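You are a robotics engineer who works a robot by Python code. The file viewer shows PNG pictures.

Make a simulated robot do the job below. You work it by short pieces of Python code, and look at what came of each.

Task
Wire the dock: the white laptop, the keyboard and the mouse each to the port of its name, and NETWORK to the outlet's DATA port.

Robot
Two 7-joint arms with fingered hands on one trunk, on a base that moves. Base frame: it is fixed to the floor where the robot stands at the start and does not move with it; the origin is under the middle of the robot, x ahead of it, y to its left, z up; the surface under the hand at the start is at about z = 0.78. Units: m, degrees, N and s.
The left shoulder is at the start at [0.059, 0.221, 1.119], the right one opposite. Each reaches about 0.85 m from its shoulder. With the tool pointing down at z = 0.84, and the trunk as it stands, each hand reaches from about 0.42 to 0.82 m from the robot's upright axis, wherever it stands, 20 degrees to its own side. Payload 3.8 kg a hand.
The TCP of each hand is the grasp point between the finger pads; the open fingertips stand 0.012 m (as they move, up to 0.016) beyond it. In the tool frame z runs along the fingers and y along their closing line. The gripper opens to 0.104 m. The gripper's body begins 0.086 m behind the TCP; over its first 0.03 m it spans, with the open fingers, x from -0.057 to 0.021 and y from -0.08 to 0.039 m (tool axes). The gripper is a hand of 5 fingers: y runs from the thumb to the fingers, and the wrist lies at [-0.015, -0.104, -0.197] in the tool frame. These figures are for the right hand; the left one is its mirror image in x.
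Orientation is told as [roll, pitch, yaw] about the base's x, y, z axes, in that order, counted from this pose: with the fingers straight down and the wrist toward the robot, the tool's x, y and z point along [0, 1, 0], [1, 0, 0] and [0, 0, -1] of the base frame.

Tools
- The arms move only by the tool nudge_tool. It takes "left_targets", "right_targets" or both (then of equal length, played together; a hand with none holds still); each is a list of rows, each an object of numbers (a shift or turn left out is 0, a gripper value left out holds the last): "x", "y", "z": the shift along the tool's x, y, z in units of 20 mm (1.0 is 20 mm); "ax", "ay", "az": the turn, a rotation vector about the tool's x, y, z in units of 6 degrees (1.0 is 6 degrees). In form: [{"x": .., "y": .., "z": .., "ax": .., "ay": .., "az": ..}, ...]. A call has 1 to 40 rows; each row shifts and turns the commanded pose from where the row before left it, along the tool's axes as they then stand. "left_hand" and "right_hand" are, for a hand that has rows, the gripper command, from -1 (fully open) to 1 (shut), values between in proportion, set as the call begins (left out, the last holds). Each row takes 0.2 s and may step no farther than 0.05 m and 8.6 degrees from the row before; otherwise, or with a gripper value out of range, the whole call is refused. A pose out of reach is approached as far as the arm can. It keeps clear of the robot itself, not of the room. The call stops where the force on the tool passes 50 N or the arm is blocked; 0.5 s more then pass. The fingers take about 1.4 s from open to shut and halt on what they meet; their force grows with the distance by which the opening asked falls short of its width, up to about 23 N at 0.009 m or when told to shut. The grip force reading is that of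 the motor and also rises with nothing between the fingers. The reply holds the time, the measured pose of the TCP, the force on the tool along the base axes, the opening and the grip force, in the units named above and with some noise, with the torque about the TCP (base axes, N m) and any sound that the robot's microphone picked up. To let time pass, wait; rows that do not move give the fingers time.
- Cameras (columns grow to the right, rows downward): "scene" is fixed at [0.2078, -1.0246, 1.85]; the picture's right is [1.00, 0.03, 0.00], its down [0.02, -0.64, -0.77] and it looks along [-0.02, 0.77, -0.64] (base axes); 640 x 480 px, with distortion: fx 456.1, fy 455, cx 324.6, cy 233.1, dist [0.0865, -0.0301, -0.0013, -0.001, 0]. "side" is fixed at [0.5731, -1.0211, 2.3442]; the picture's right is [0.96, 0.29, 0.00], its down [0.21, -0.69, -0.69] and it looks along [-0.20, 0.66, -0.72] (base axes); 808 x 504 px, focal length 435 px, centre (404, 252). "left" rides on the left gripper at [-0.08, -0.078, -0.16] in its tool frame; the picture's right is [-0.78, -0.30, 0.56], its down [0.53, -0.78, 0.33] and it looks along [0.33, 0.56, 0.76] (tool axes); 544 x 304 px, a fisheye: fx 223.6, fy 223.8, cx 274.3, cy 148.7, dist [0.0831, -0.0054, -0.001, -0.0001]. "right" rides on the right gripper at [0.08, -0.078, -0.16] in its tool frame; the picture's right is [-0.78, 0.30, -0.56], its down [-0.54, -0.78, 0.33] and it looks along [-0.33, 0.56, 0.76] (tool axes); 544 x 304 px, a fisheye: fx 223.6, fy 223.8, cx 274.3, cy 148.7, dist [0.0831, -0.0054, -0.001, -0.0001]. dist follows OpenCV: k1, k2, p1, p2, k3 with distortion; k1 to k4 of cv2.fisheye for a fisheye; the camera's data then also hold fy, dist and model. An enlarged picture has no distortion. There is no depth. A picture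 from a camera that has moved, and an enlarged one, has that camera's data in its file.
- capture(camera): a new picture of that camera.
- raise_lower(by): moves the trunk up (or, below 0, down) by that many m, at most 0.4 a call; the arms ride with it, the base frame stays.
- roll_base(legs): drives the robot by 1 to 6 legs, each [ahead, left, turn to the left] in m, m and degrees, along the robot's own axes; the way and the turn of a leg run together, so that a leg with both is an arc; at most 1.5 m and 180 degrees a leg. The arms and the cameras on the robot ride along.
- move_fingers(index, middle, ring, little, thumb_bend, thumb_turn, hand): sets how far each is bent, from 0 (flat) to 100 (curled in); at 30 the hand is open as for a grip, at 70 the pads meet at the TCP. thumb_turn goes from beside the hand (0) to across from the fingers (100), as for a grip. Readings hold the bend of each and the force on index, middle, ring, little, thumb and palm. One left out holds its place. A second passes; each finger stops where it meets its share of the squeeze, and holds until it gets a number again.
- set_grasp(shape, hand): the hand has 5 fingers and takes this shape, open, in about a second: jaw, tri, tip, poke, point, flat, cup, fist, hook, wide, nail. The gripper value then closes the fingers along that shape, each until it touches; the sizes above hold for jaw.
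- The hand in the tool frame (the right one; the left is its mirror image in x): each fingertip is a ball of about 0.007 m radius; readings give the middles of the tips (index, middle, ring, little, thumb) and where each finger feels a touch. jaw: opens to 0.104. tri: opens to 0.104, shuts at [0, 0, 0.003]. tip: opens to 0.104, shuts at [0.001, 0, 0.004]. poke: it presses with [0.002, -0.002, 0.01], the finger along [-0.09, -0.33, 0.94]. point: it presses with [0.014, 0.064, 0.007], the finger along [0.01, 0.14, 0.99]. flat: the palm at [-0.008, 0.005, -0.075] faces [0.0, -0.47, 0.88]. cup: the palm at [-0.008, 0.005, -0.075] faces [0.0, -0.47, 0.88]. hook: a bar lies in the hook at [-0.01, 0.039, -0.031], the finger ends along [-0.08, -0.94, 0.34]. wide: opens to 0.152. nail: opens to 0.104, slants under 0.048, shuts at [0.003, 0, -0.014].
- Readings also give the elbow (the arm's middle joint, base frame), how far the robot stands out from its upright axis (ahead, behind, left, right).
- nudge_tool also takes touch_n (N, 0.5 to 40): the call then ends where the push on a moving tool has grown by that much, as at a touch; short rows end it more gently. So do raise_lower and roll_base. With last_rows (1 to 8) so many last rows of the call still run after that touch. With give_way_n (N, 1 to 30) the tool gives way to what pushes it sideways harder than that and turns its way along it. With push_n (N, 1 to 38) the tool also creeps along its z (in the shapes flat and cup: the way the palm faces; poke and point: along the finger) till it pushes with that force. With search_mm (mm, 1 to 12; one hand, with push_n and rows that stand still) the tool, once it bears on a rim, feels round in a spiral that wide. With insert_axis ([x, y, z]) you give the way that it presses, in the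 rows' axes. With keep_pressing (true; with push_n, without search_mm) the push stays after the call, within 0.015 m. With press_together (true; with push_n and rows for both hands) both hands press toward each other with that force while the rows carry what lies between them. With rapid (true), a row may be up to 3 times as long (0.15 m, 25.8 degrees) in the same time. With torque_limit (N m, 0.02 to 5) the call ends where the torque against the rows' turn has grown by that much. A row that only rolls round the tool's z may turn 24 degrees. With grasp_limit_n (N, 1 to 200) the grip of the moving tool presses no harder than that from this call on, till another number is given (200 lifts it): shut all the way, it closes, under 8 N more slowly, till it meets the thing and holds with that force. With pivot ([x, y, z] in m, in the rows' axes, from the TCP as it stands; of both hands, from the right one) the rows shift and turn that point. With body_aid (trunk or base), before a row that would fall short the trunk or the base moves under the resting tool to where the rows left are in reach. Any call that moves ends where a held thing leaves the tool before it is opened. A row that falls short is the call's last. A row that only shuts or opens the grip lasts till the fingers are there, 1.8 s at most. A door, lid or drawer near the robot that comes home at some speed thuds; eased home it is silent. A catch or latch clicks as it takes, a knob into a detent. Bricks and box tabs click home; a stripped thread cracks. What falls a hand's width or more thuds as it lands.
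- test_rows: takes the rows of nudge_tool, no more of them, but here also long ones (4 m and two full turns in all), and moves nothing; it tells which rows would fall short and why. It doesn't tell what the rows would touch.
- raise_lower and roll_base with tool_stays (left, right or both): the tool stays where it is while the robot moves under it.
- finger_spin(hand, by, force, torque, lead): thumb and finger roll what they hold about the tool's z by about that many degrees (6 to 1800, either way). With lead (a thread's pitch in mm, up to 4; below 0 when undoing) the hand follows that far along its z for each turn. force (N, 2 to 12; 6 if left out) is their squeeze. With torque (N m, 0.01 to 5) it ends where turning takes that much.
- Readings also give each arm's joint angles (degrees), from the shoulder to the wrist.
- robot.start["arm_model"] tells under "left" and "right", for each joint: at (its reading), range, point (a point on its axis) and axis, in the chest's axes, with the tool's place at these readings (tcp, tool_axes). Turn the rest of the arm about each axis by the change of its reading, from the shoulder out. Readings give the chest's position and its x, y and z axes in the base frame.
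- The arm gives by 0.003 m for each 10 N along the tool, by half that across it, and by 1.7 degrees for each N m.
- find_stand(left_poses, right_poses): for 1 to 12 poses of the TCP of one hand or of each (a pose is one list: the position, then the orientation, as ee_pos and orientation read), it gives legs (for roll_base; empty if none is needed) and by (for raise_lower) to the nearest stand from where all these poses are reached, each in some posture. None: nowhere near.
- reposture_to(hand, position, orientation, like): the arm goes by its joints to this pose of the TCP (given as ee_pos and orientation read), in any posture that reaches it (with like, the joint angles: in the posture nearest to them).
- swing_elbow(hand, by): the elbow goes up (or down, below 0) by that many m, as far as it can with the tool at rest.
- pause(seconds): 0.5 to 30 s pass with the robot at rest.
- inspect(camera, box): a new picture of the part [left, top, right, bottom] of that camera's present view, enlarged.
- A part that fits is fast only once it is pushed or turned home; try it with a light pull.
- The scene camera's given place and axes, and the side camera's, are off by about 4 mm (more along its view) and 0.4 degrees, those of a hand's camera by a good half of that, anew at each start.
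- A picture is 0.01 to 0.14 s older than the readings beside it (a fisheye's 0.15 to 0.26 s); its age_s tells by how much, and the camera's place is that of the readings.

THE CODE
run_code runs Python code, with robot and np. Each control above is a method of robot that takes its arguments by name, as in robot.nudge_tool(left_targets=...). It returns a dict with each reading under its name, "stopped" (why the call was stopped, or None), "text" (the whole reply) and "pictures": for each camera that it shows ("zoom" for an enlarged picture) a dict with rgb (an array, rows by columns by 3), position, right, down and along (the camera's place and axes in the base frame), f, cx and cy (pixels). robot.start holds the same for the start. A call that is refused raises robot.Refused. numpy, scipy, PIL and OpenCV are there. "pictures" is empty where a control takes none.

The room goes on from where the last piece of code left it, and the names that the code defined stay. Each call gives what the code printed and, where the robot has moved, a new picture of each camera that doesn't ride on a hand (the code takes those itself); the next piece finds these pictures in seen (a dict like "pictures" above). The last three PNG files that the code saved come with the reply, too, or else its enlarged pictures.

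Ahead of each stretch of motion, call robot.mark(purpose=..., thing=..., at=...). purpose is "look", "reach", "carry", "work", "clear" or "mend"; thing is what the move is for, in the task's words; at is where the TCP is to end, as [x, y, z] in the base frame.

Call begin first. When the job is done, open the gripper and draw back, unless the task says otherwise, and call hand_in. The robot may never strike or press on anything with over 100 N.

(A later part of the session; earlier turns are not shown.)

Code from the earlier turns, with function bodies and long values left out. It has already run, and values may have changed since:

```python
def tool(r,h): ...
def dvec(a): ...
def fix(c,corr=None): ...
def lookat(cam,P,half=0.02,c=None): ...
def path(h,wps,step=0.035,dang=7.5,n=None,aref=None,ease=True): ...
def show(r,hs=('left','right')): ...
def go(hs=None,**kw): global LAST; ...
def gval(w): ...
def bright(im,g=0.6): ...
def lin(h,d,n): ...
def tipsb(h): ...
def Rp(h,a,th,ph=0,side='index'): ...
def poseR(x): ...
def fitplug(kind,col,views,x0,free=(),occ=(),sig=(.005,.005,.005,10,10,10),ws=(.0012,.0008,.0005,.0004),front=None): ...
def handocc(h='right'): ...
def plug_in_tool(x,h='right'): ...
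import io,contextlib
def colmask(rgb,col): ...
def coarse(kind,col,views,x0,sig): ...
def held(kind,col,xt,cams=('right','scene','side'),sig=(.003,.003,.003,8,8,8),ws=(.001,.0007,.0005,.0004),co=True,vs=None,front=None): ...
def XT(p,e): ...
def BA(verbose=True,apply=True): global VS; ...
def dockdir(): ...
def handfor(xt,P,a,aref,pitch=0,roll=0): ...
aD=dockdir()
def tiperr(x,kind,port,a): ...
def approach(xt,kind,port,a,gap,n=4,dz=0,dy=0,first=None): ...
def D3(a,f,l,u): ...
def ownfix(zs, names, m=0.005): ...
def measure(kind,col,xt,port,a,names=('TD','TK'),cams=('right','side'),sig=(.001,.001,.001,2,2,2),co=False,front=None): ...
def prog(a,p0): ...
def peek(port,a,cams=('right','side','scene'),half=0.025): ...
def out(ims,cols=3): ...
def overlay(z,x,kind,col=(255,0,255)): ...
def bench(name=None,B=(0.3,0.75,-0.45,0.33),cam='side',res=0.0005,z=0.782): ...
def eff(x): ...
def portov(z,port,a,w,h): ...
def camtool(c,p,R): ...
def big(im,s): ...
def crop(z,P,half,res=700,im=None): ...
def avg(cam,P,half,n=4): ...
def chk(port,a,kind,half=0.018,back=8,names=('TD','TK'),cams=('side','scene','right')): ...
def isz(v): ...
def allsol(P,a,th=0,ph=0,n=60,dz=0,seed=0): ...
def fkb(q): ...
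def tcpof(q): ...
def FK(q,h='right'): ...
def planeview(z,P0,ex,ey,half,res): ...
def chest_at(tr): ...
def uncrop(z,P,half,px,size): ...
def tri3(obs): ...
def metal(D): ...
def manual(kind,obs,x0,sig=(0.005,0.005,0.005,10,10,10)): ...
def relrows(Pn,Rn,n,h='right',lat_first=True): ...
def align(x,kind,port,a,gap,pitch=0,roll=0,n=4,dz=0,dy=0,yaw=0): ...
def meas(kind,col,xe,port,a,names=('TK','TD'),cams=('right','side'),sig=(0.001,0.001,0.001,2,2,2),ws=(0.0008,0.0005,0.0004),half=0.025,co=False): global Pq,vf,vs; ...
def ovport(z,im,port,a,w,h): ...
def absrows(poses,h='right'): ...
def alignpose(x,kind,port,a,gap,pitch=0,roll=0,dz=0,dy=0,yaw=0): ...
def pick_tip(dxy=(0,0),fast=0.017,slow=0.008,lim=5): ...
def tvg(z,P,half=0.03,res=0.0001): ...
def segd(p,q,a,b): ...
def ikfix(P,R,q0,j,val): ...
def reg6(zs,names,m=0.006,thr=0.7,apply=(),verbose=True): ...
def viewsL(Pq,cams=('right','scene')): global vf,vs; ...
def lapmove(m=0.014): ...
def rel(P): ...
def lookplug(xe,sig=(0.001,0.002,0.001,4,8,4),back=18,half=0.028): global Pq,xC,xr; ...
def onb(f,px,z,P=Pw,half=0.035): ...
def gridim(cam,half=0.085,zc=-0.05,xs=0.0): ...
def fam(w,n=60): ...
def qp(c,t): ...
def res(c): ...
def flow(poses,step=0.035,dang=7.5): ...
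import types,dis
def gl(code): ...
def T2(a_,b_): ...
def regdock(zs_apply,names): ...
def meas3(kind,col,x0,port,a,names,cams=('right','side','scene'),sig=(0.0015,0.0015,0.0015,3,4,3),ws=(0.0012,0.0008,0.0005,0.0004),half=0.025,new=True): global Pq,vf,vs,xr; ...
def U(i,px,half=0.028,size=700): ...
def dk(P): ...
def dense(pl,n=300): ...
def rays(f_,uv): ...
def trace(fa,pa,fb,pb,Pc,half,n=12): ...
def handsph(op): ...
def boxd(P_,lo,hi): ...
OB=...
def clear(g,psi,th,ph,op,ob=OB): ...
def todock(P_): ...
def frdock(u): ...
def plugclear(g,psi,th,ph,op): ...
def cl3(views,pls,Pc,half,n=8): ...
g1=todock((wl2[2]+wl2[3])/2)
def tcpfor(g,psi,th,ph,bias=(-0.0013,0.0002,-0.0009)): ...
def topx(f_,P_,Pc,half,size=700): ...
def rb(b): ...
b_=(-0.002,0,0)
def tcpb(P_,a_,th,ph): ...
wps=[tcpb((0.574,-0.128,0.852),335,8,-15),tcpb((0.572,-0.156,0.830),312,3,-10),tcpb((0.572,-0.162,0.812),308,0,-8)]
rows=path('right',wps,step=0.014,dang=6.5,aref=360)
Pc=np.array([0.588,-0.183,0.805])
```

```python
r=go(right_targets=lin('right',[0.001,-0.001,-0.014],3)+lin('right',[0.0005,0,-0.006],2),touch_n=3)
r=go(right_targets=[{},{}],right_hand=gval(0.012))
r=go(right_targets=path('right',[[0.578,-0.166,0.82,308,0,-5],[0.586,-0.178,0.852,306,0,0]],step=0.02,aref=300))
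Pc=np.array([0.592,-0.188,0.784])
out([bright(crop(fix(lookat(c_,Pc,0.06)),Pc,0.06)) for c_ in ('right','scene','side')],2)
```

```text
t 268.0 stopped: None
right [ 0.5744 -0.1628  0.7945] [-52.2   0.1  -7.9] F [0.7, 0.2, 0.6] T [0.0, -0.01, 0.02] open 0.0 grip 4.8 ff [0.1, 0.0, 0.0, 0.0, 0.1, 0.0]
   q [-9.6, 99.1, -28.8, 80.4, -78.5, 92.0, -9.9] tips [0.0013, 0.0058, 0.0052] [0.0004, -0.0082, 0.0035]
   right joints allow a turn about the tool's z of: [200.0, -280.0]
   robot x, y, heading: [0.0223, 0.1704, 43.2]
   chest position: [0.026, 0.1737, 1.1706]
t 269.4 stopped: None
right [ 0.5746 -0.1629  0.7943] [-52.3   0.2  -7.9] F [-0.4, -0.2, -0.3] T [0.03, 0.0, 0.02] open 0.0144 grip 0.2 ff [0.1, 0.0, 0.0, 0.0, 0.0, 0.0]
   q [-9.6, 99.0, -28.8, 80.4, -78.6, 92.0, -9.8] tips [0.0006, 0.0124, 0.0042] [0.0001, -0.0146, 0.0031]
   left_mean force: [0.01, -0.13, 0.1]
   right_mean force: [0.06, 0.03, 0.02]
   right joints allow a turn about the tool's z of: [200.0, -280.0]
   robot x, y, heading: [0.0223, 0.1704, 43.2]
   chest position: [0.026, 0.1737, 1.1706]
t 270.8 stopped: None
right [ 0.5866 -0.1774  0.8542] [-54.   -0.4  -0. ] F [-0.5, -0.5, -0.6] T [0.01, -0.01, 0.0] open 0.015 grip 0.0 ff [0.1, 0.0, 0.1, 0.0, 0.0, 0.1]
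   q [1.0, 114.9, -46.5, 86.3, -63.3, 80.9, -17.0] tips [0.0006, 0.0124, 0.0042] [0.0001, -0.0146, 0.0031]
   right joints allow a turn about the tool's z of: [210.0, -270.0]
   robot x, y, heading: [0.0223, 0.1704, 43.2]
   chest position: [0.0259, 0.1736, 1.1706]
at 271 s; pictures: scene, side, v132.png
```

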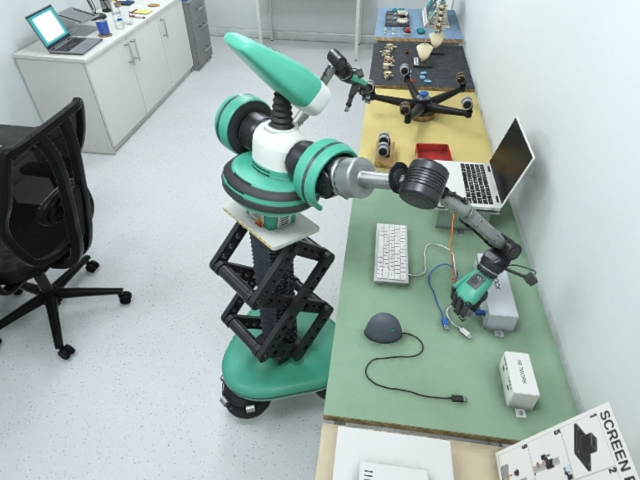

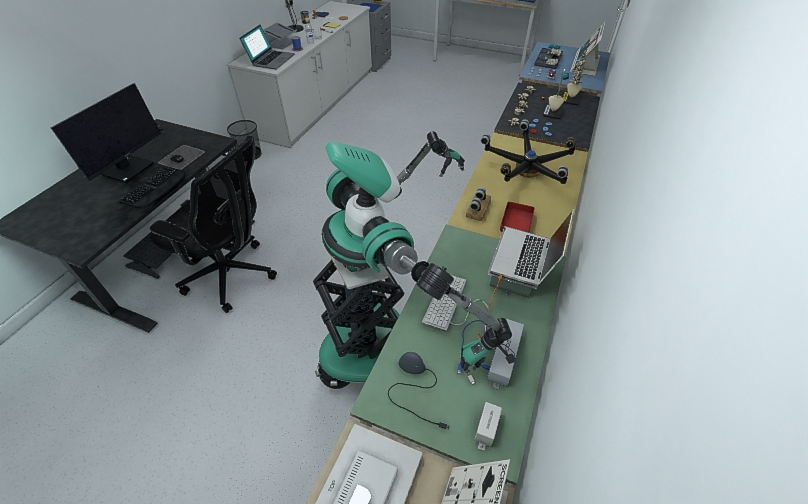

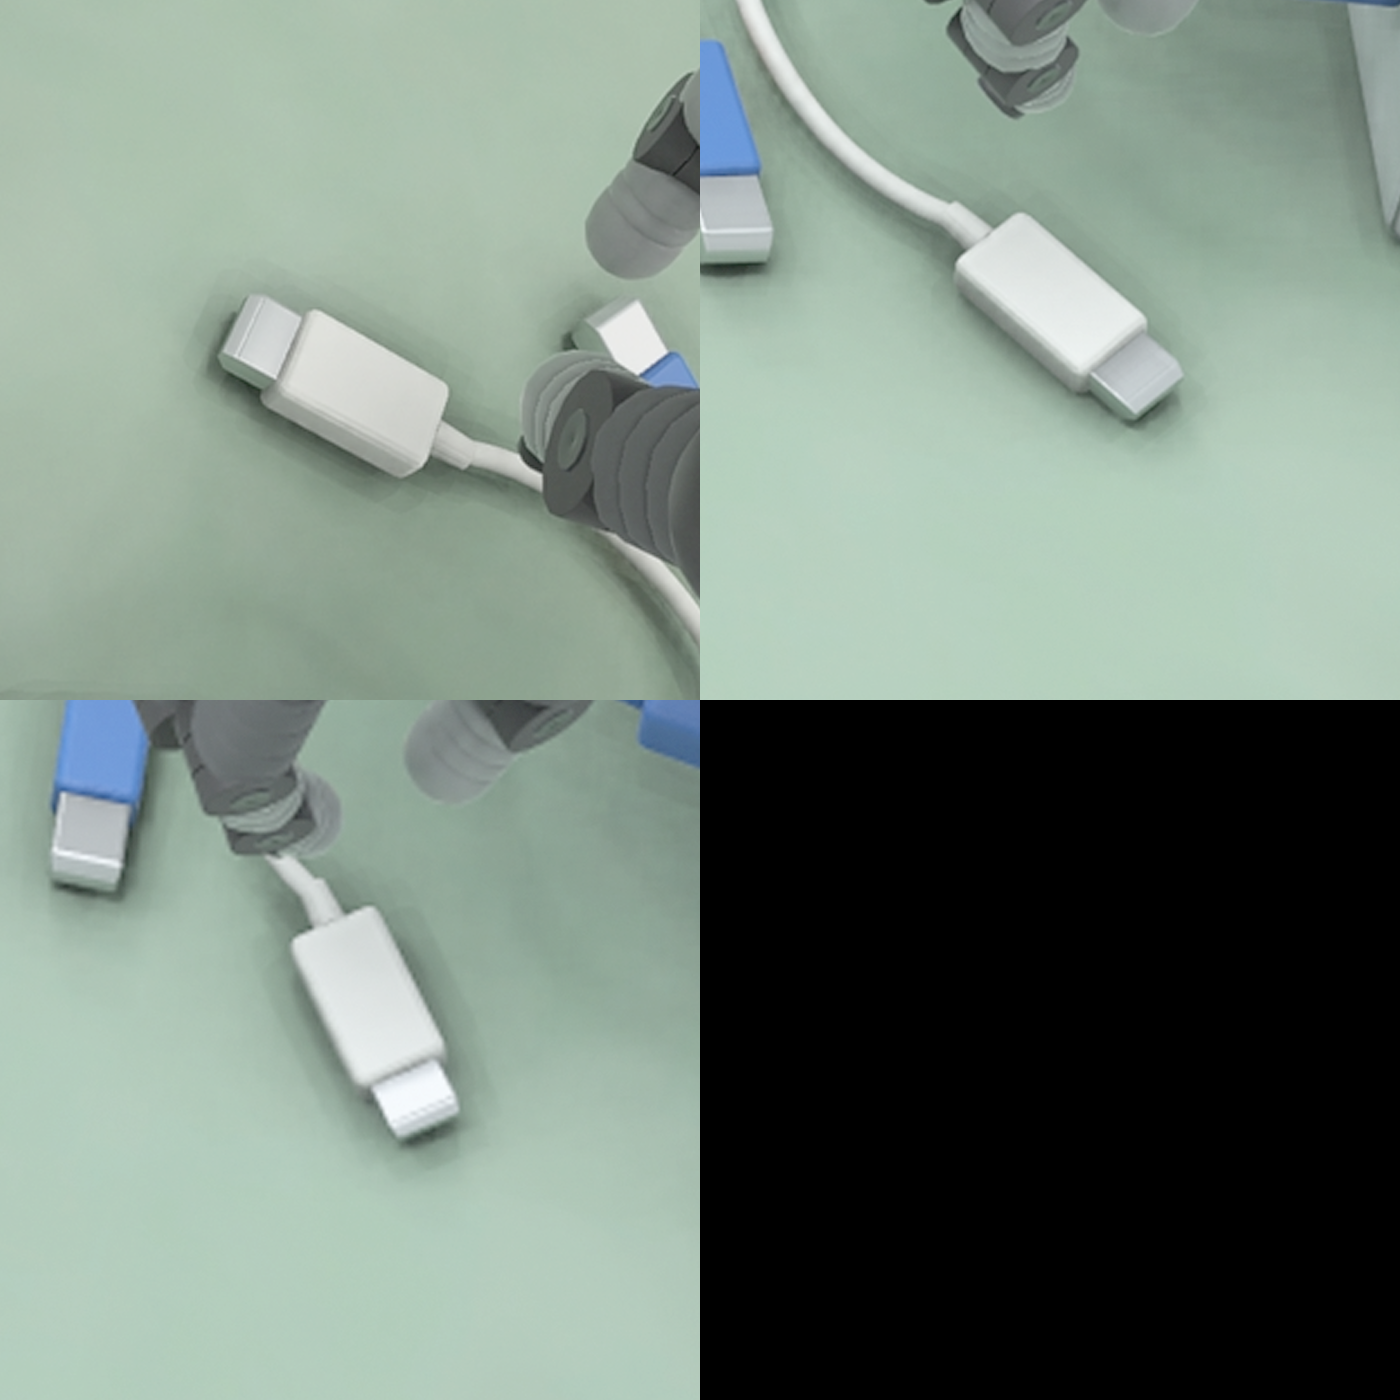

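```python
LAST=robot.set_grasp(shape='nail',hand='right'); show(LAST,['right'])
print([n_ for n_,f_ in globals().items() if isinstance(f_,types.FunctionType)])
Pq=np.array([0.597,-0.197,0.7837]); v2=[avg(c_,Pq,0.03,3) for c_ in ('scene','side')]
x0=np.r_[0.6025,-0.2025,0.7837,-53,0,0]
x0=coarse('A','white',v2,x0,(0.004,0.004,0.0003,5,0.5,0.5))
xW,_,ims=fitplug('A','white',v2,x0,sig=(0.002,0.002,0.0003,4,0.5,0.5),ws=(0.002,0.0012,0.0008,0.0006))
vr=lookat('right',Pq,0.03)
xW2,_,ims2=fitplug('A','white',[vr],xW+np.r_[0.0015,0.001,0,0,0,0],occ=handocc('right'),sig=(0.003,0.003,0.0003,3,0.5,0.5),ws=(0.002,0.0015,0.0008,0.0005))
out(ims+ims2,3)
```

```text
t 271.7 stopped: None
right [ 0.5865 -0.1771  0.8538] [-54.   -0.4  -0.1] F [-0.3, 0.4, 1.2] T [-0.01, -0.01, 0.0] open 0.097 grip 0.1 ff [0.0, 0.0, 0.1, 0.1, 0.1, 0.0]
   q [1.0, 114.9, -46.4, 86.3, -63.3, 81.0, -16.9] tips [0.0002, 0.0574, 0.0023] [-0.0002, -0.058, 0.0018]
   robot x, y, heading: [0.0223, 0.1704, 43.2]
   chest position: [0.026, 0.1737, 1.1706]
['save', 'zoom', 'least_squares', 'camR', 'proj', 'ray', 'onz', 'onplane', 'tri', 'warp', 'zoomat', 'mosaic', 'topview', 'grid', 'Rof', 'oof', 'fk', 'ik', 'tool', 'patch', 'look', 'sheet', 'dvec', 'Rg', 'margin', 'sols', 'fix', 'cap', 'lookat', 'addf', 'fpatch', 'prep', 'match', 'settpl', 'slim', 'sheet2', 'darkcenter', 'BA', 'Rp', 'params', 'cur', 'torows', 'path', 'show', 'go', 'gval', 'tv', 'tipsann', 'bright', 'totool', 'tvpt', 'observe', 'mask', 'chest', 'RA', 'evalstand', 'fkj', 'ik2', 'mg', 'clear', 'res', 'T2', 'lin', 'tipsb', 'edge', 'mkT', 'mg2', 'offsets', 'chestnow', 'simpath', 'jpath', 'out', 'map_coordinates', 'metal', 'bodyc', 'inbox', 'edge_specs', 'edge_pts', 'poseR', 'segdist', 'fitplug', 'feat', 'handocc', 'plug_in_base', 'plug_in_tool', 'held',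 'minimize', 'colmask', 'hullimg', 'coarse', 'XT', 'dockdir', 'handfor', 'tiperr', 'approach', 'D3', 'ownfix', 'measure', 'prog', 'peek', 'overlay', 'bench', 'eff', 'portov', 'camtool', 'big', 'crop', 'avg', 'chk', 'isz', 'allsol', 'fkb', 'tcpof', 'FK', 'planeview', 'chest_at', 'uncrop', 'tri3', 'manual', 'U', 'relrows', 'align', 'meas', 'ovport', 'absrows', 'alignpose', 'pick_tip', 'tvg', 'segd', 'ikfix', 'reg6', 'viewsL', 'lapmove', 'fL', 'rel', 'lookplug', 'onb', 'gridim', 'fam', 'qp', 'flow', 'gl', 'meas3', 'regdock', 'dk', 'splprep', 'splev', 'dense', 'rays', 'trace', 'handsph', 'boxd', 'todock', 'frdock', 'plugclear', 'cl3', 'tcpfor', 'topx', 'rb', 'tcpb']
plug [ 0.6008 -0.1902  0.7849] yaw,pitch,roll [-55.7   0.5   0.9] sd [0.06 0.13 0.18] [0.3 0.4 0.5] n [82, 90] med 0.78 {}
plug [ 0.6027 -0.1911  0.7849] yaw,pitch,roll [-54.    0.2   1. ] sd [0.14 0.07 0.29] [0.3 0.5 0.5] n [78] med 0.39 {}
at 279 s; pictures: scene, side, v133.png
```

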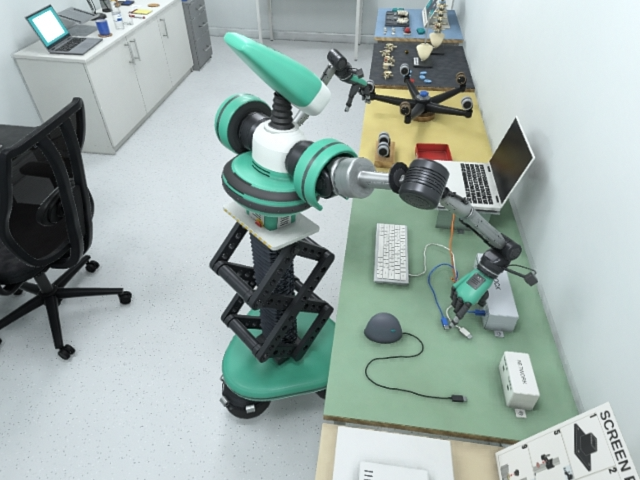

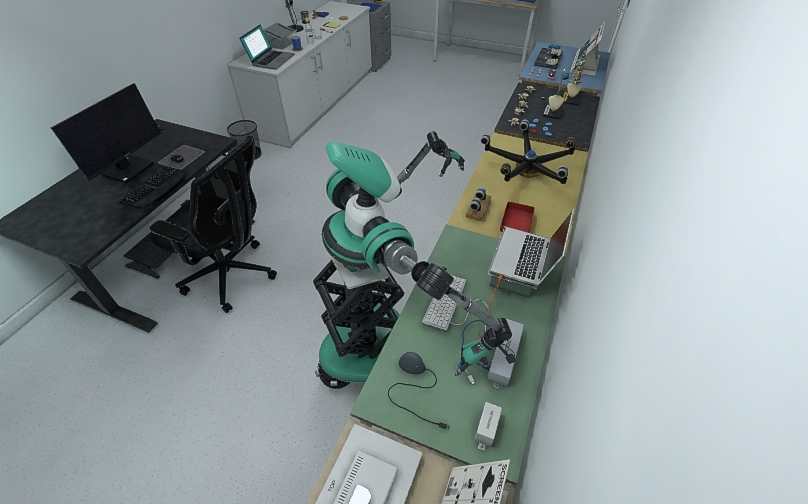

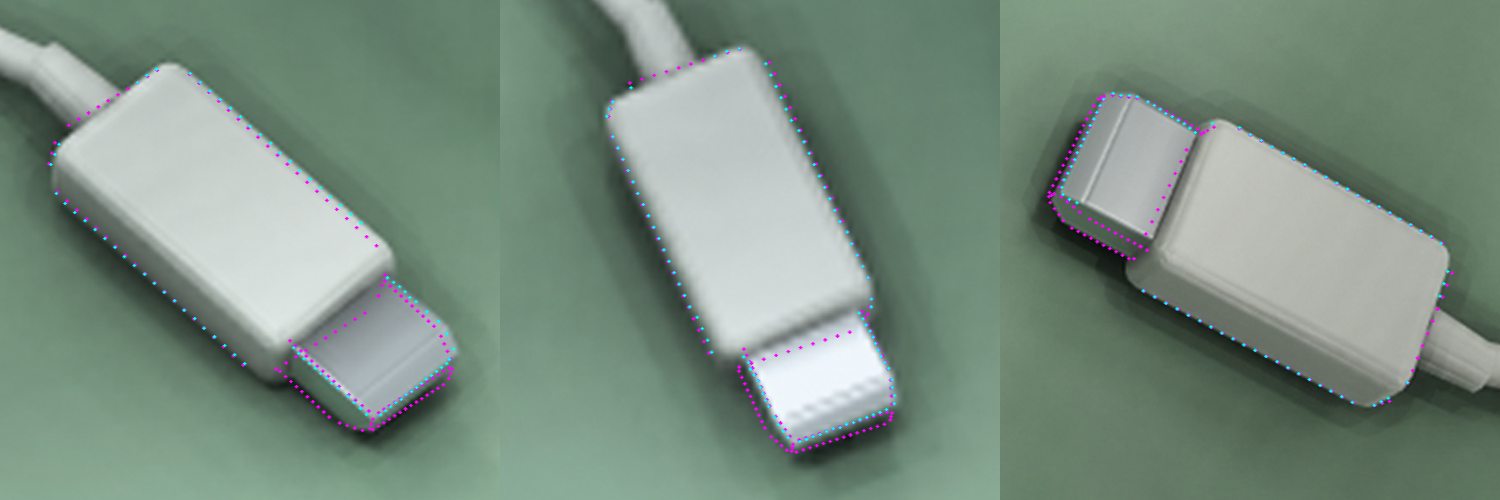

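```python
v2=[lookat(c_,Pq,0.03) for c_ in ('scene','side')]; vr=lookat('right',Pq,0.03)
xW,_,ims=fitplug('A','white',v2,xW+np.r_[0,0,0.001,0,0,6],sig=(0.002,0.002,0.002,4,6,10),ws=(0.0015,0.0012,0.0008,0.0006))
xW2,_,ims2=fitplug('A','white',[vr],xW+np.r_[0.0015,0.001,0,0,0,0],occ=handocc('right'),sig=(0.003,0.003,0.0003,3,3,5),ws=(0.002,0.0015,0.0008,0.0005))
out(ims+ims2,3)
```

```text
plug [ 0.6011 -0.1906  0.7859] yaw,pitch,roll [-55.1  -1.3  13.2] sd [0.06 0.14 0.19] [0.3 0.5 1.1] n [90, 92] med 0.25 {}
plug [ 0.6031 -0.1912  0.786 ] yaw,pitch,roll [-53.6  -1.6  10.8] sd [0.14 0.06 0.29] [0.3 0.6 1. ] n [87] med 0.63 {}
at 282 s; pictures: v134.png
```

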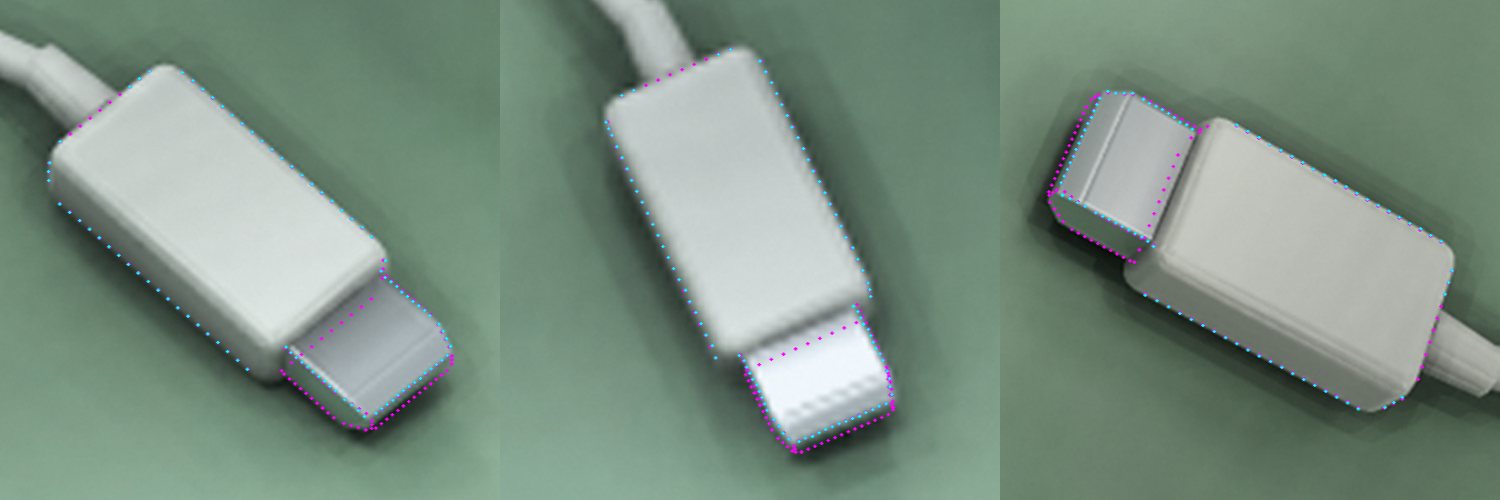

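```python
aP=298.0; gm=np.array([0.603,-0.191,0])-dvec(-54.4)*0.0155+dvec(aP-90)*0.0015
tN=gm-dvec(aP)*0.002; print(tN)
robot.mark(purpose="reach",thing="keyboard's white plug",at=[float(tN[0]),float(tN[1]),0.775])
r=go(right_targets=path('right',[[tN[0]-0.003,tN[1]-0.002,0.845,302,0,0],[tN[0]-0.002,tN[1]-0.001,0.806,aP,0,0]],n=7,aref=300)+[{}],right_hand=gval(0.026))
p,R=tool(LAST,'right'); Pc=p+R@np.array([0,-0.015,-0.02])
fs=fix(lookat('scene',Pc,0.06)); fd=fix(lookat('side',Pc,0.06)); fh=fix(lookat('right',Pc,0.06))
out([bright(crop(f_,Pc,0.06)) for f_ in (fs,fd,fh)],2)
```

```text
[ 0.5917 -0.1773  0.    ]
t 284.9 stopped: None
right [ 0.5909 -0.1803  0.8049] [-61.8   0.2   0.2] F [0.0, 0.0, -0.1] T [-0.02, 0.01, 0.01] open 0.0259 grip 0.0 ff [0.0, 0.1, 0.1, 0.0, 0.0, 0.0]
   q [-3.3, 104.8, -41.0, 77.7, -65.5, 82.4, -11.2] tips [0.0016, 0.0201, -0.0139] [0.0017, -0.0215, -0.0148]
   right joints allow a turn about the tool's z of: [190.0, -120.0]
   robot x, y, heading: [0.0223, 0.1705, 43.2]
   chest position: [0.0259, 0.1737, 1.1707]
at 285 s; pictures: scene, side, v135.png
```

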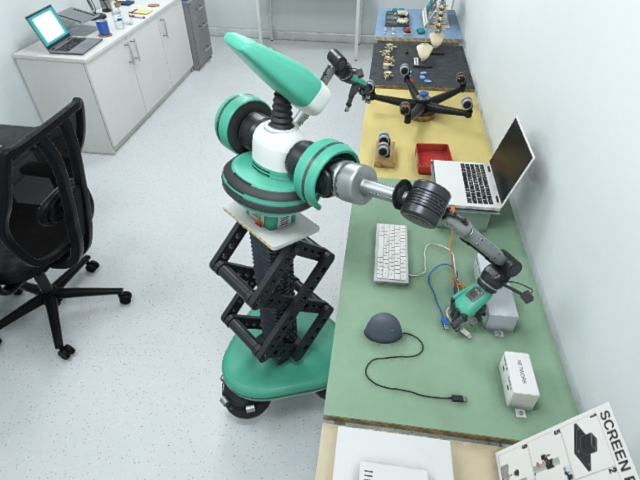

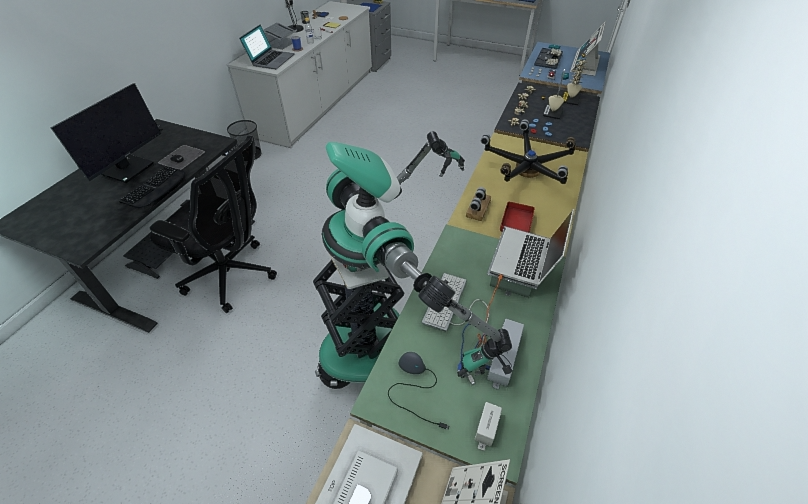

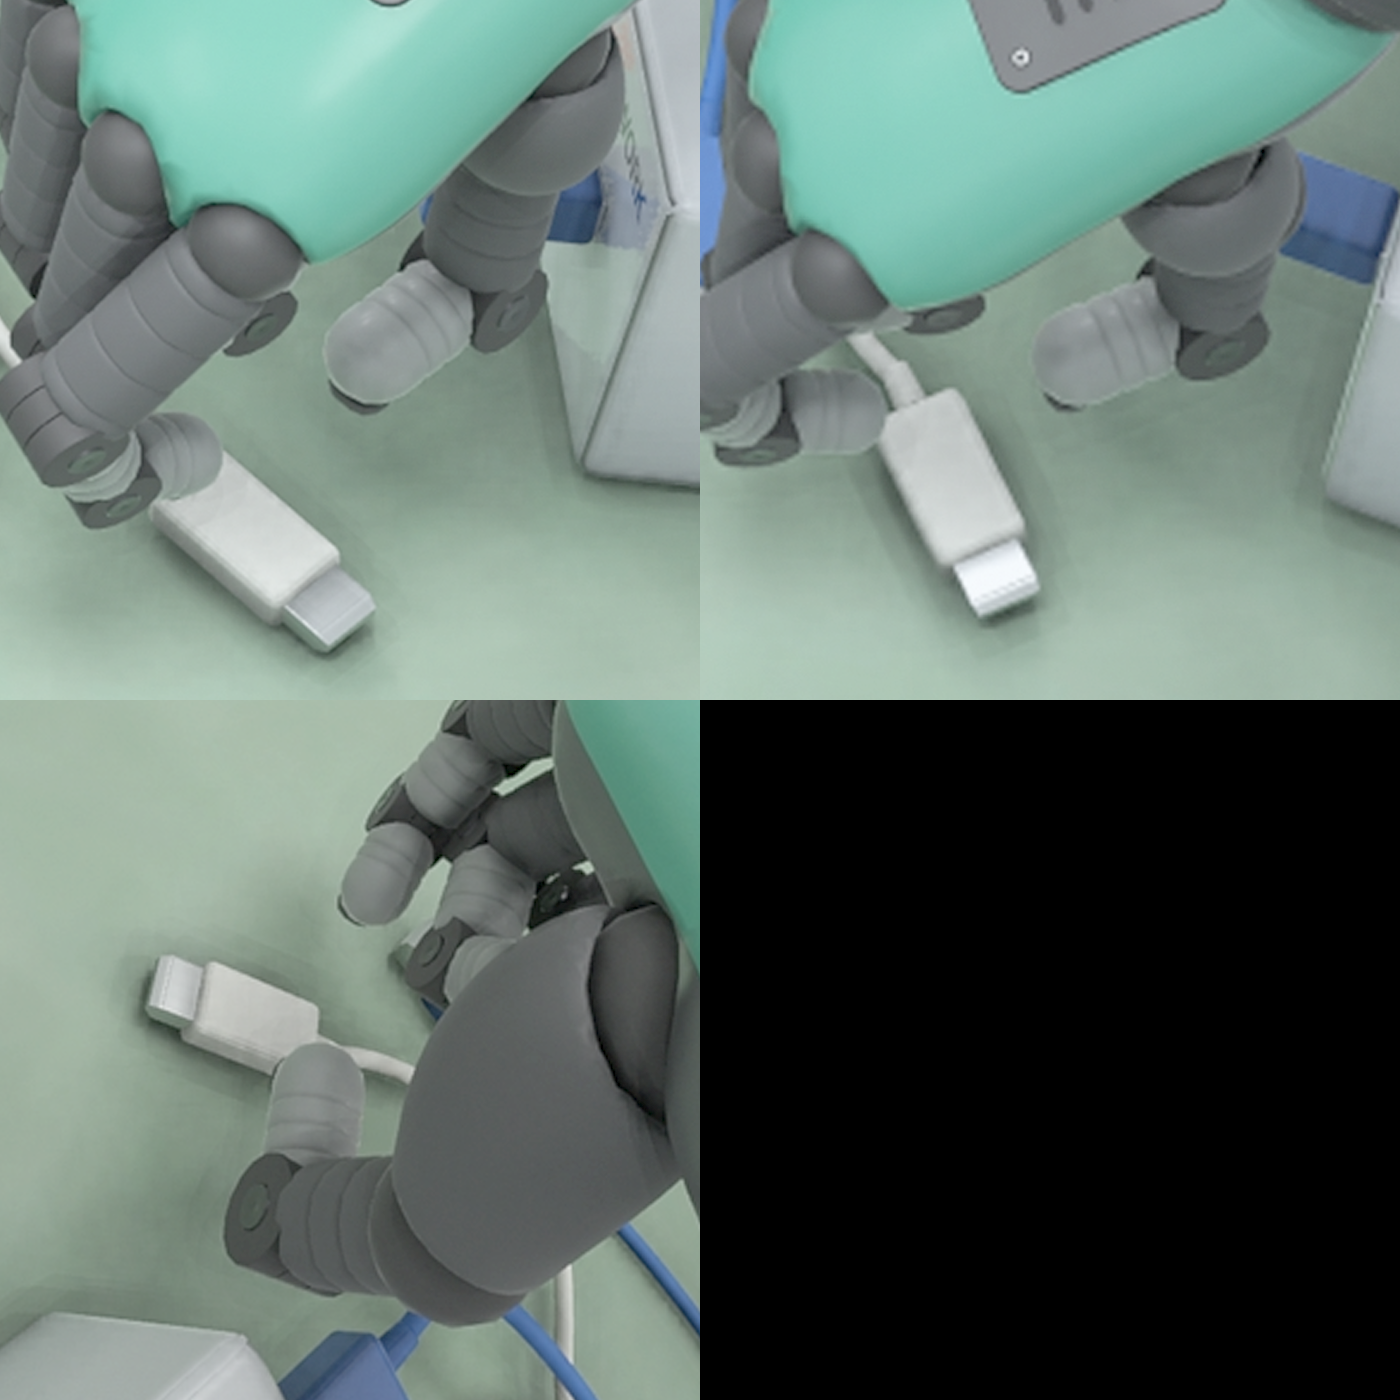

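```python
pts={'MCP':((530,150),(535,212)),'IP':((475,300),(510,322)),'ttip':((372,355),(377,358)),'itip':((182,455),(148,412))}
Q={k:T2(*v) for k,v in pts.items()}
for k,(P3,e) in Q.items(): print(k,np.round(P3,4),np.round(R.T@(P3-p)*1000,1),e)
tb=tipsb('right'); off=(Q['ttip'][0]-tb[1]+Q['itip'][0]-tb[0])/2; print('true-reading',off)
gt=xW[:3]-dvec(-55)*0.0160+dvec(aP-90)*0.001; sh=np.r_[(gt-(tb.mean(0)+off))[:2],0.7885-(tb.mean(0)+off)[2]]; print('shift',sh)
for k,rr in (('MCP',12),('IP',10.5)):
    u=todock(Q[k][0]+sh)[None]; print(k,np.round(u),{n_:round(float(boxd(u,*OB[n_])[0]-rr),1) for n_ in ('dock','blue1','bboot')})
```

```text
MCP [ 0.6277 -0.1608  0.8603] [  0.4 -41.9 -55.3] [0.41, 0.41]
IP [ 0.6284 -0.1582  0.8202] [ -1.7 -43.6 -15.1] [0.15, 0.15]
ttip [ 0.6085 -0.1716  0.8219] [  0.7 -19.7 -16.9] [0.0, 0.0]
itip [ 0.5746 -0.1905  0.8194] [  1.3  19.1 -14.5] [0.15, 0.15]
true-reading [-0.0007  0.0003  0.0014]
shift [-0.0006  0.0031 -0.0321]
MCP [[-25. -76.  48.]] {'dock': 12.7, 'blue1': 8.2, 'bboot': 13.1}
IP [[-24. -74.   8.]] {'dock': 13.8, 'blue1': 18.8, 'bboot': 23.7}
at 285 s; pictures: none, as the robot has not moved
```

```python
rows=lin('right',[-0.0006,0.0031,-0.016],2)+lin('right',[0,0,-0.010],2)+lin('right',[0,0,-0.011],7)
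r=go(right_targets=rows,touch_n=2.5)
print(tipsb('right'))
if r['stopped']:
    r=go(right_targets=[{},{}],right_hand=1,grasp_limit_n=5,push_n=3)
    ff=LAST['right_finger forces']
    if min(ff[0],ff[4])<2.5: r=go(right_targets=[{},{}],push_n=3)
Pc=np.r_[gt[:2],0.787]+dvec(aP)*0.008
out([bright(crop(fix(lookat(c_,Pc,0.03)),Pc,0.03)) for c_ in ('scene','side','right')],3)
```

```text
t 287.9 stopped: stopped in row 11 (right hand): the force on the tool changed by as much as was asked; the commanded pose now lies on the row's line, as far along as the tool got
right [ 0.5898 -0.1765  0.7738] [-61.7   0.3   0.2] F [0.6, 0.2, 2.6] T [-0.02, 0.03, 0.0] open 0.0263 grip 0.0 ff [2.0, 0.1, 0.0, 0.1, 0.0, 0.1]
   q [-5.0, 98.2, -36.6, 74.7, -71.2, 83.2, -9.4] tips [0.0016, 0.0201, -0.0139] [0.0017, -0.0215, -0.0148]
   right_touch: [[0.0054, 0.0155, -0.0062], -, -, -, -]
   right joints allow a turn about the tool's z of: [230.0, -110.0]
   robot x, y, heading: [0.0223, 0.1704, 43.2]
   chest position: [0.0257, 0.1737, 1.1706]
   stopped in row 11 (right hand): the force on the tool changed by as much as was asked; the commanded pose now lies on the row's line, as far along as the tool got
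[[ 0.5728 -0.1874  0.7876]
 [ 0.6095 -0.1678  0.7887]]
t 289.4 stopped: None
right [ 0.5898 -0.176   0.7733] [-61.7   0.3   0.2] F [-1.0, 1.2, 2.8] T [-0.07, 0.0, -0.03] open 0.0126 grip 5.3 ff [7.8, 0.1, 0.1, 0.0, 4.4, 0.1]
   q [-5.0, 98.0, -36.5, 74.6, -71.4, 83.3, -9.3] tips [0.0038, 0.0125, -0.0131] [0.003, -0.0152, -0.015]
   left_mean force: [-0.02, 0.04, 0.07]
   right_mean force: [-0.55, 0.3, 2.32]
   right_touch: [[0.0035, 0.011, -0.0113], -, -, -, [0.0042, -0.0086, -0.0148]]
   right joints allow a turn about the tool's z of: [230.0, -110.0]
   robot x, y, heading: [0.0223, 0.1705, 43.2]
   chest position: [0.0254, 0.174, 1.1707]
at 289 s; pictures: scene, side, v136.png
```

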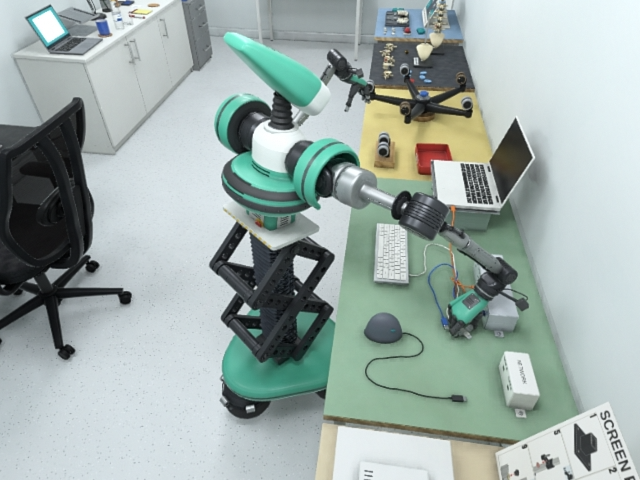

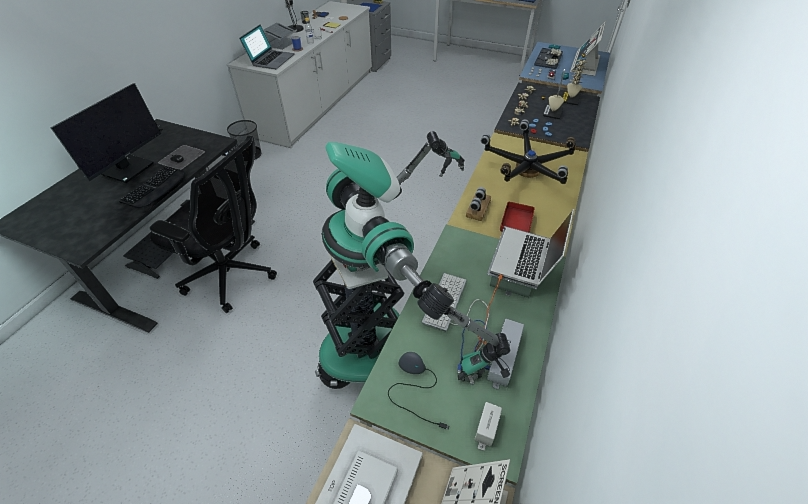

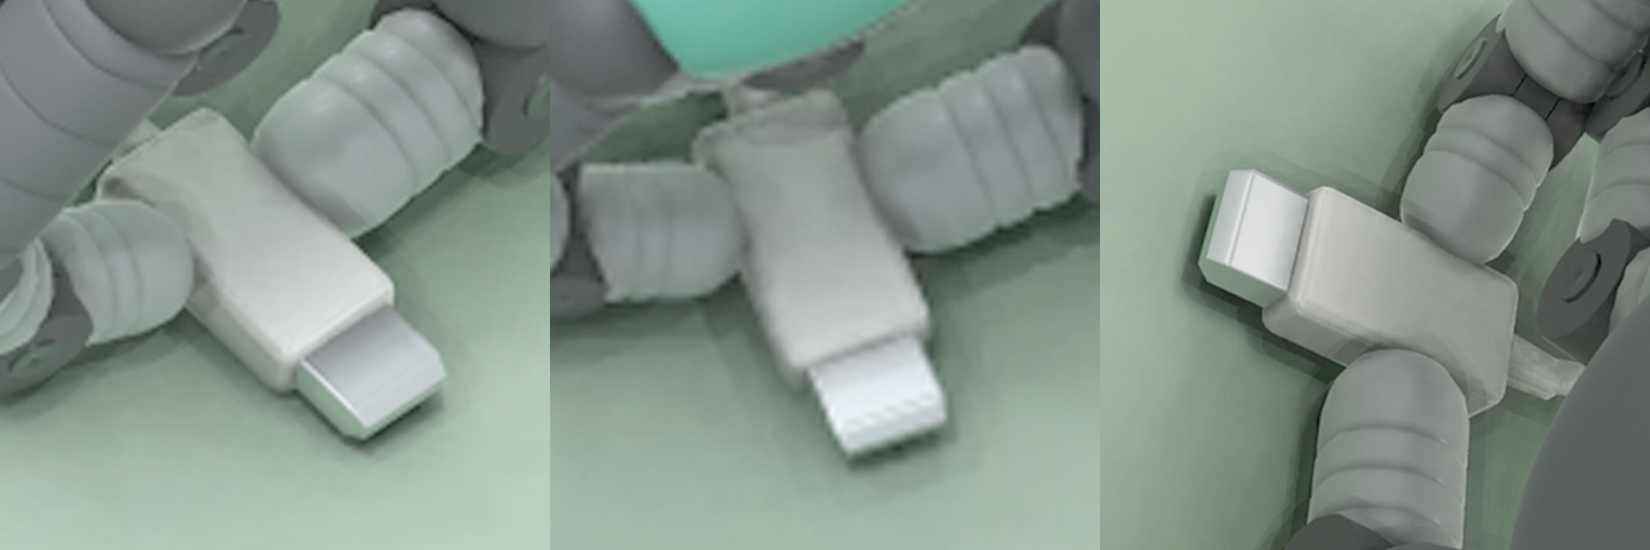

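```python
robot.mark(purpose="carry",thing="keyboard's white plug to the KEYBOARD port",at=[0.63,-0.081,0.806])
r=go(right_targets=lin('right',[0,0,0.016],2)+lin('right',[-0.002,0.002,0.008],1)+[{}])
p,R=tool(LAST,'right')
x0=np.r_[p+R@np.array([0.019,-0.001,-0.0115])+[-0.001,0,0.001],-59,0,8]
Pq=x0[:3]-poseR(x0)[:,0]*0.004
v2=[lookat(c_,Pq,0.03) for c_ in ('scene','side')]; vr=lookat('right',Pq,0.025)
x0=coarse('A','white',v2,x0,(0.003,0.003,0.002,4,5,5))
xh2,Dw,ims2=fitplug('A','white',v2,x0,occ=handocc('right'),sig=(0.002,0.002,0.002,3,5,6),ws=(0.0015,0.0012,0.0008,0.0005))
xh1,Dw,ims=fitplug('A','white',[vr],xh2+np.r_[0.001,-0.0003,0,0,0,0],occ=handocc('right'),sig=(0.002,0.002,0.001,3,4,3),ws=(0.0015,0.0012,0.0008,0.0005))
out(ims+ims2,3)
for x_ in (xh1,xh2): xt_=plug_in_tool(x_)
```

```text
t 290.4 stopped: None
right [ 0.5874 -0.1745  0.7959] [-61.7   0.4   0.2] F [0.4, -0.3, -0.2] T [-0.01, 0.0, 0.03] open 0.012 grip 4.5 ff [4.3, 0.0, 0.1, 0.0, 4.3, 0.1]
   q [-3.9, 103.7, -40.2, 78.4, -66.6, 81.8, -9.7] tips [0.0025, 0.0121, -0.0136] [0.003, -0.0152, -0.015]
   right_touch: [[0.0026, 0.0078, -0.0137], -, -, -, [0.0023, -0.0087, -0.0139]]
   right joints allow a turn about the tool's z of: [190.0, -120.0]
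   robot x, y, heading: [0.0223, 0.1704, 43.2]
   chest position: [0.0259, 0.1738, 1.1707]
plug [ 0.5969 -0.1914  0.8111] yaw,pitch,roll [-57.2   3.2 -18.6] sd [0.09 0.22 0.34] [0.6 0.7 1.7] n [46, 45] med 0.33 {}
plug [ 0.5973 -0.1917  0.8111] yaw,pitch,roll [-54.9   4.8 -19.4] sd [0.58 0.24 0.96] [1.3 3.5 2. ] n [34] med 0.63 {}
in tool [ 19.9466  -0.6231 -15.0788] [  6.8   5.2 -19.5]
in tool [ 19.5383  -0.431  -15.0559] [  4.5   3.6 -18.8]
at 290 s; pictures: scene, side, v137.png
```

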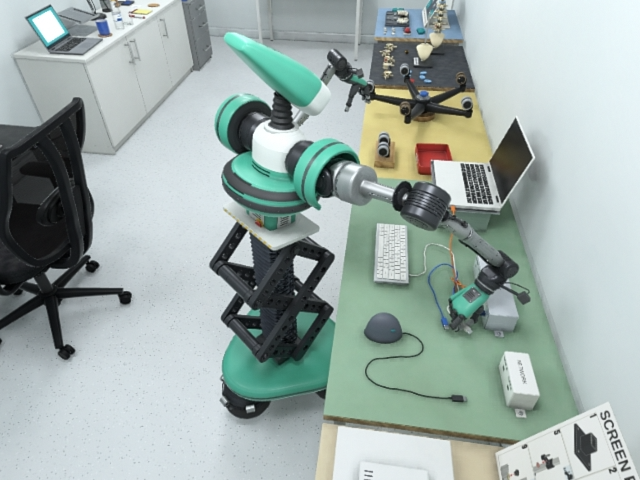

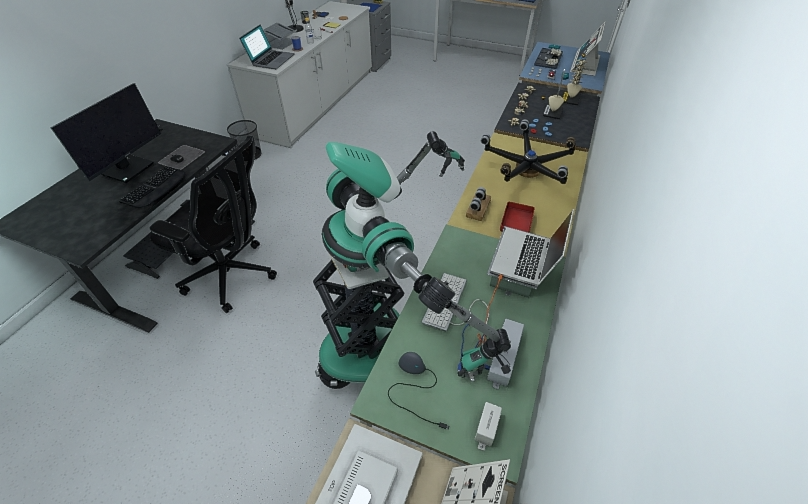

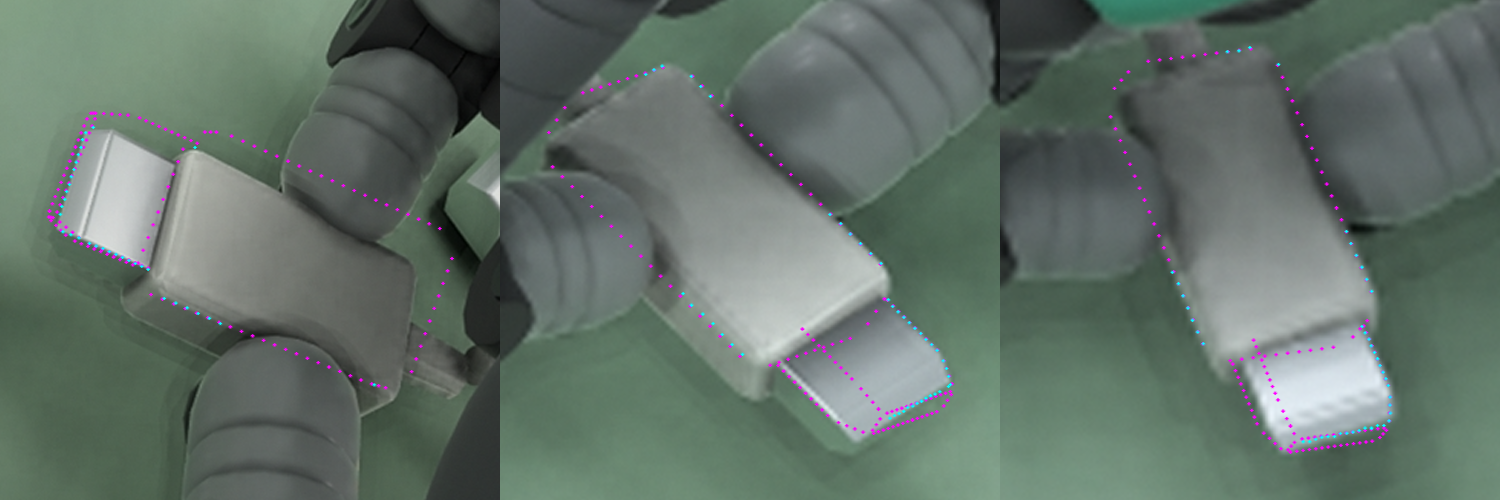

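```python
def multifit(kind,col,views,x0,sig,dx=(0.0012,0.0012,0.001,2,3,4),n=10,ws=(0.001,0.0007,0.0005),seed=0):
    rg=np.random.default_rng(seed); best=None
    for i in range(n):
        xi=x0+(rg.normal(size=6)*np.array(dx) if i else 0)
        with contextlib.redirect_stdout(io.StringIO()) as f_:
            try: x,_,ims=fitplug(kind,col,views,xi,occ=handocc('right'),sig=sig,ws=ws)
            except Exception: continue
        s=f_.getvalue(); nn=sum(eval(s.split(' n ')[1].split(' med')[0])); med=float(s.split(' med ')[1].split()[0]); sc=nn/(1+1.5*med)
        if best is None or sc>best[0]: best=(sc,x,ims,s.strip())
    print(best[3]); return best[1],best[2]
x0=np.r_[p+R@np.array([0.019,-0.001,-0.0115])+[-0.001,0,0.001],-59,0,8]
xh2,ims2=multifit('A','white',v2,x0,(0.002,0.002,0.002,3,5,6))
xh1,ims=multifit('A','white',[vr],xh2+np.r_[0.001,-0.0003,0,0,0,0],(0.002,0.002,0.001,3,4,3))
out(ims+ims2,3)
for x_ in (xh1,xh2): xt_=plug_in_tool(x_)
```

```text
plug [ 0.5973 -0.1898  0.8077] yaw,pitch,roll [-58.5   0.5   7.7] sd [0.08 0.18 0.24] [0.5 0.6 1.2] n [61, 61] med 0.24 {}
plug [ 0.5974 -0.1903  0.8074] yaw,pitch,roll [-57.5   1.8   9.6] sd [0.53 0.11 0.83] [0.6 0.7 1. ] n [58] med 0.36 {}
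in tool [ 18.7497  -1.3986 -11.3981] [4.2 2.2 9.4]
in tool [ 18.2787  -1.4601 -11.6867] [3.2 0.9 7.5]
at 290 s; pictures: v138.png
```

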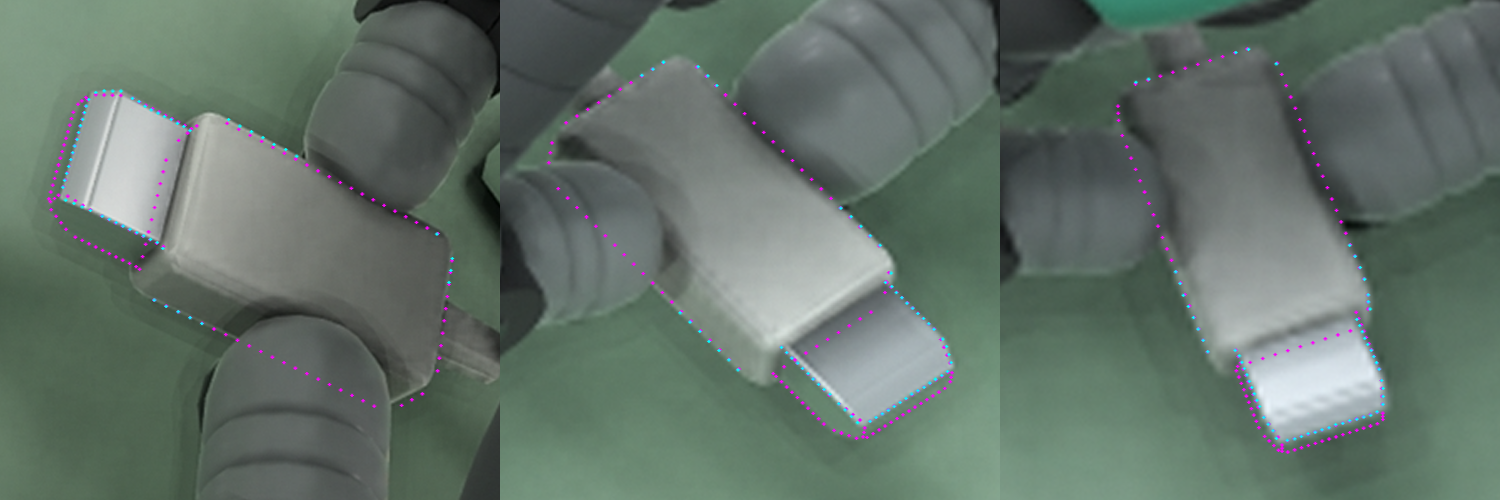

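```python
xtW=plug_in_tool((xh1+xh2)/2)
Pc=p+R@np.array([0,0.003,-0.028]); fs=fix(lookat('scene',Pc,0.06)); fd=fix(lookat('side',Pc,0.06))
out([bright(crop(f_,Pc,0.06)) for f_ in (fs,fd)],2)
```

```text
in tool [ 18.5142  -1.4293 -11.5424] [3.7 1.5 8.5]
at 290 s; pictures: v139.png
```

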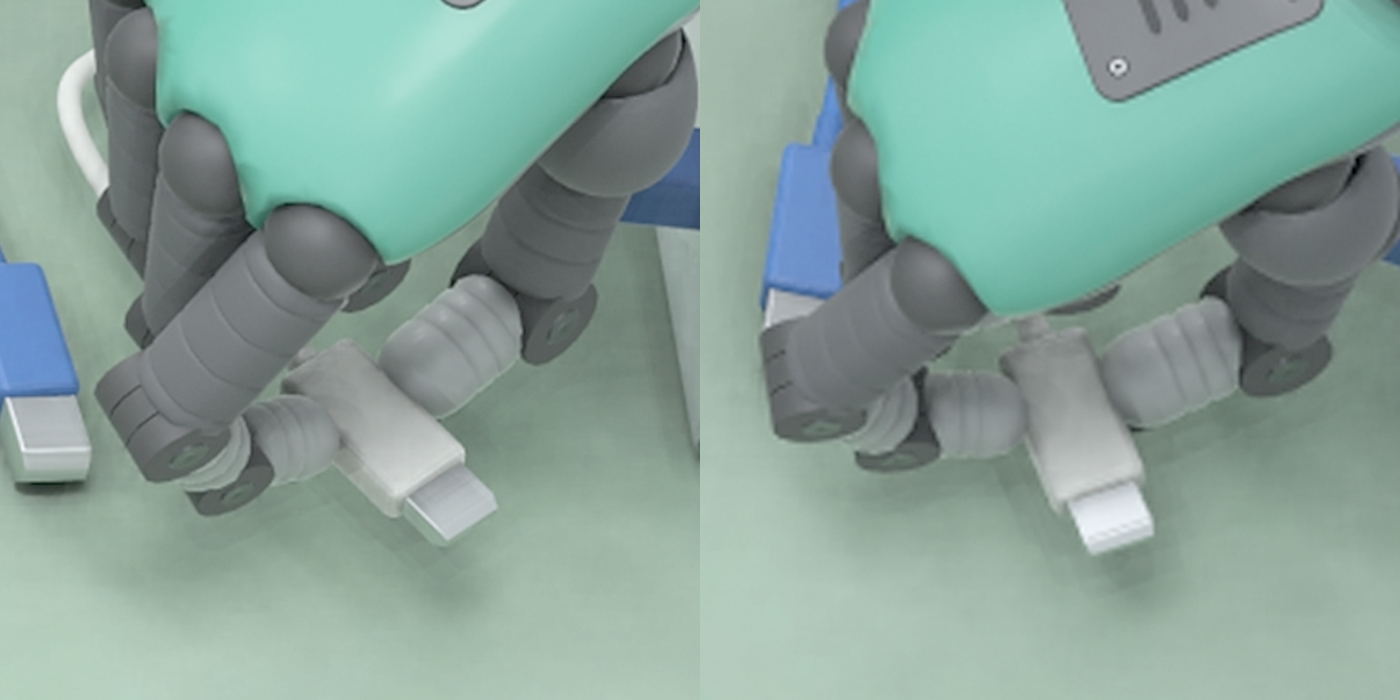

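```python
pts={'tIP':((561,326),(588,368)),'iDIP':((235,493),(197,460)),'iPIP':((188,457),(118,427)),'iMCP':((322,252),(235,283)),'ttip':((427,372),(448,380)),'itip':((303,437),(290,416))}
Q={k:T2(*v) for k,v in pts.items()}
Rw=poseR(xh2)
for k,(P3,e) in Q.items(): print(k,'tool',np.round(R.T@(P3-p)*1000,1),'plug',np.round(Rw.T@(P3-xh2[:3])*1000,1),e)
```

```text
tIP tool [  7.5 -36.2 -20.6] plug [-9.  36.1  4.1] [0.09, 0.09]
iDIP tool [  7.9  30.3 -16.3] plug [-12.1 -30.3   8.5] [0.02, 0.02]
iPIP tool [  9.9  46.1 -36.7] plug [-11.4 -43.4  30.8] [0.23, 0.23]
iMCP tool [ 11.5  31.1 -80.1] plug [ -9.7 -23.   71.9] [0.59, 0.59]
ttip tool [  1.8 -14.7 -14.6] plug [-15.8  14.3   0.8] [0.02, 0.02]
itip tool [  3.7  13.1 -16.1] plug [-15.4 -13.1   6. ] [0.22, 0.22]
at 290 s; pictures: none, as the robot has not moved
```

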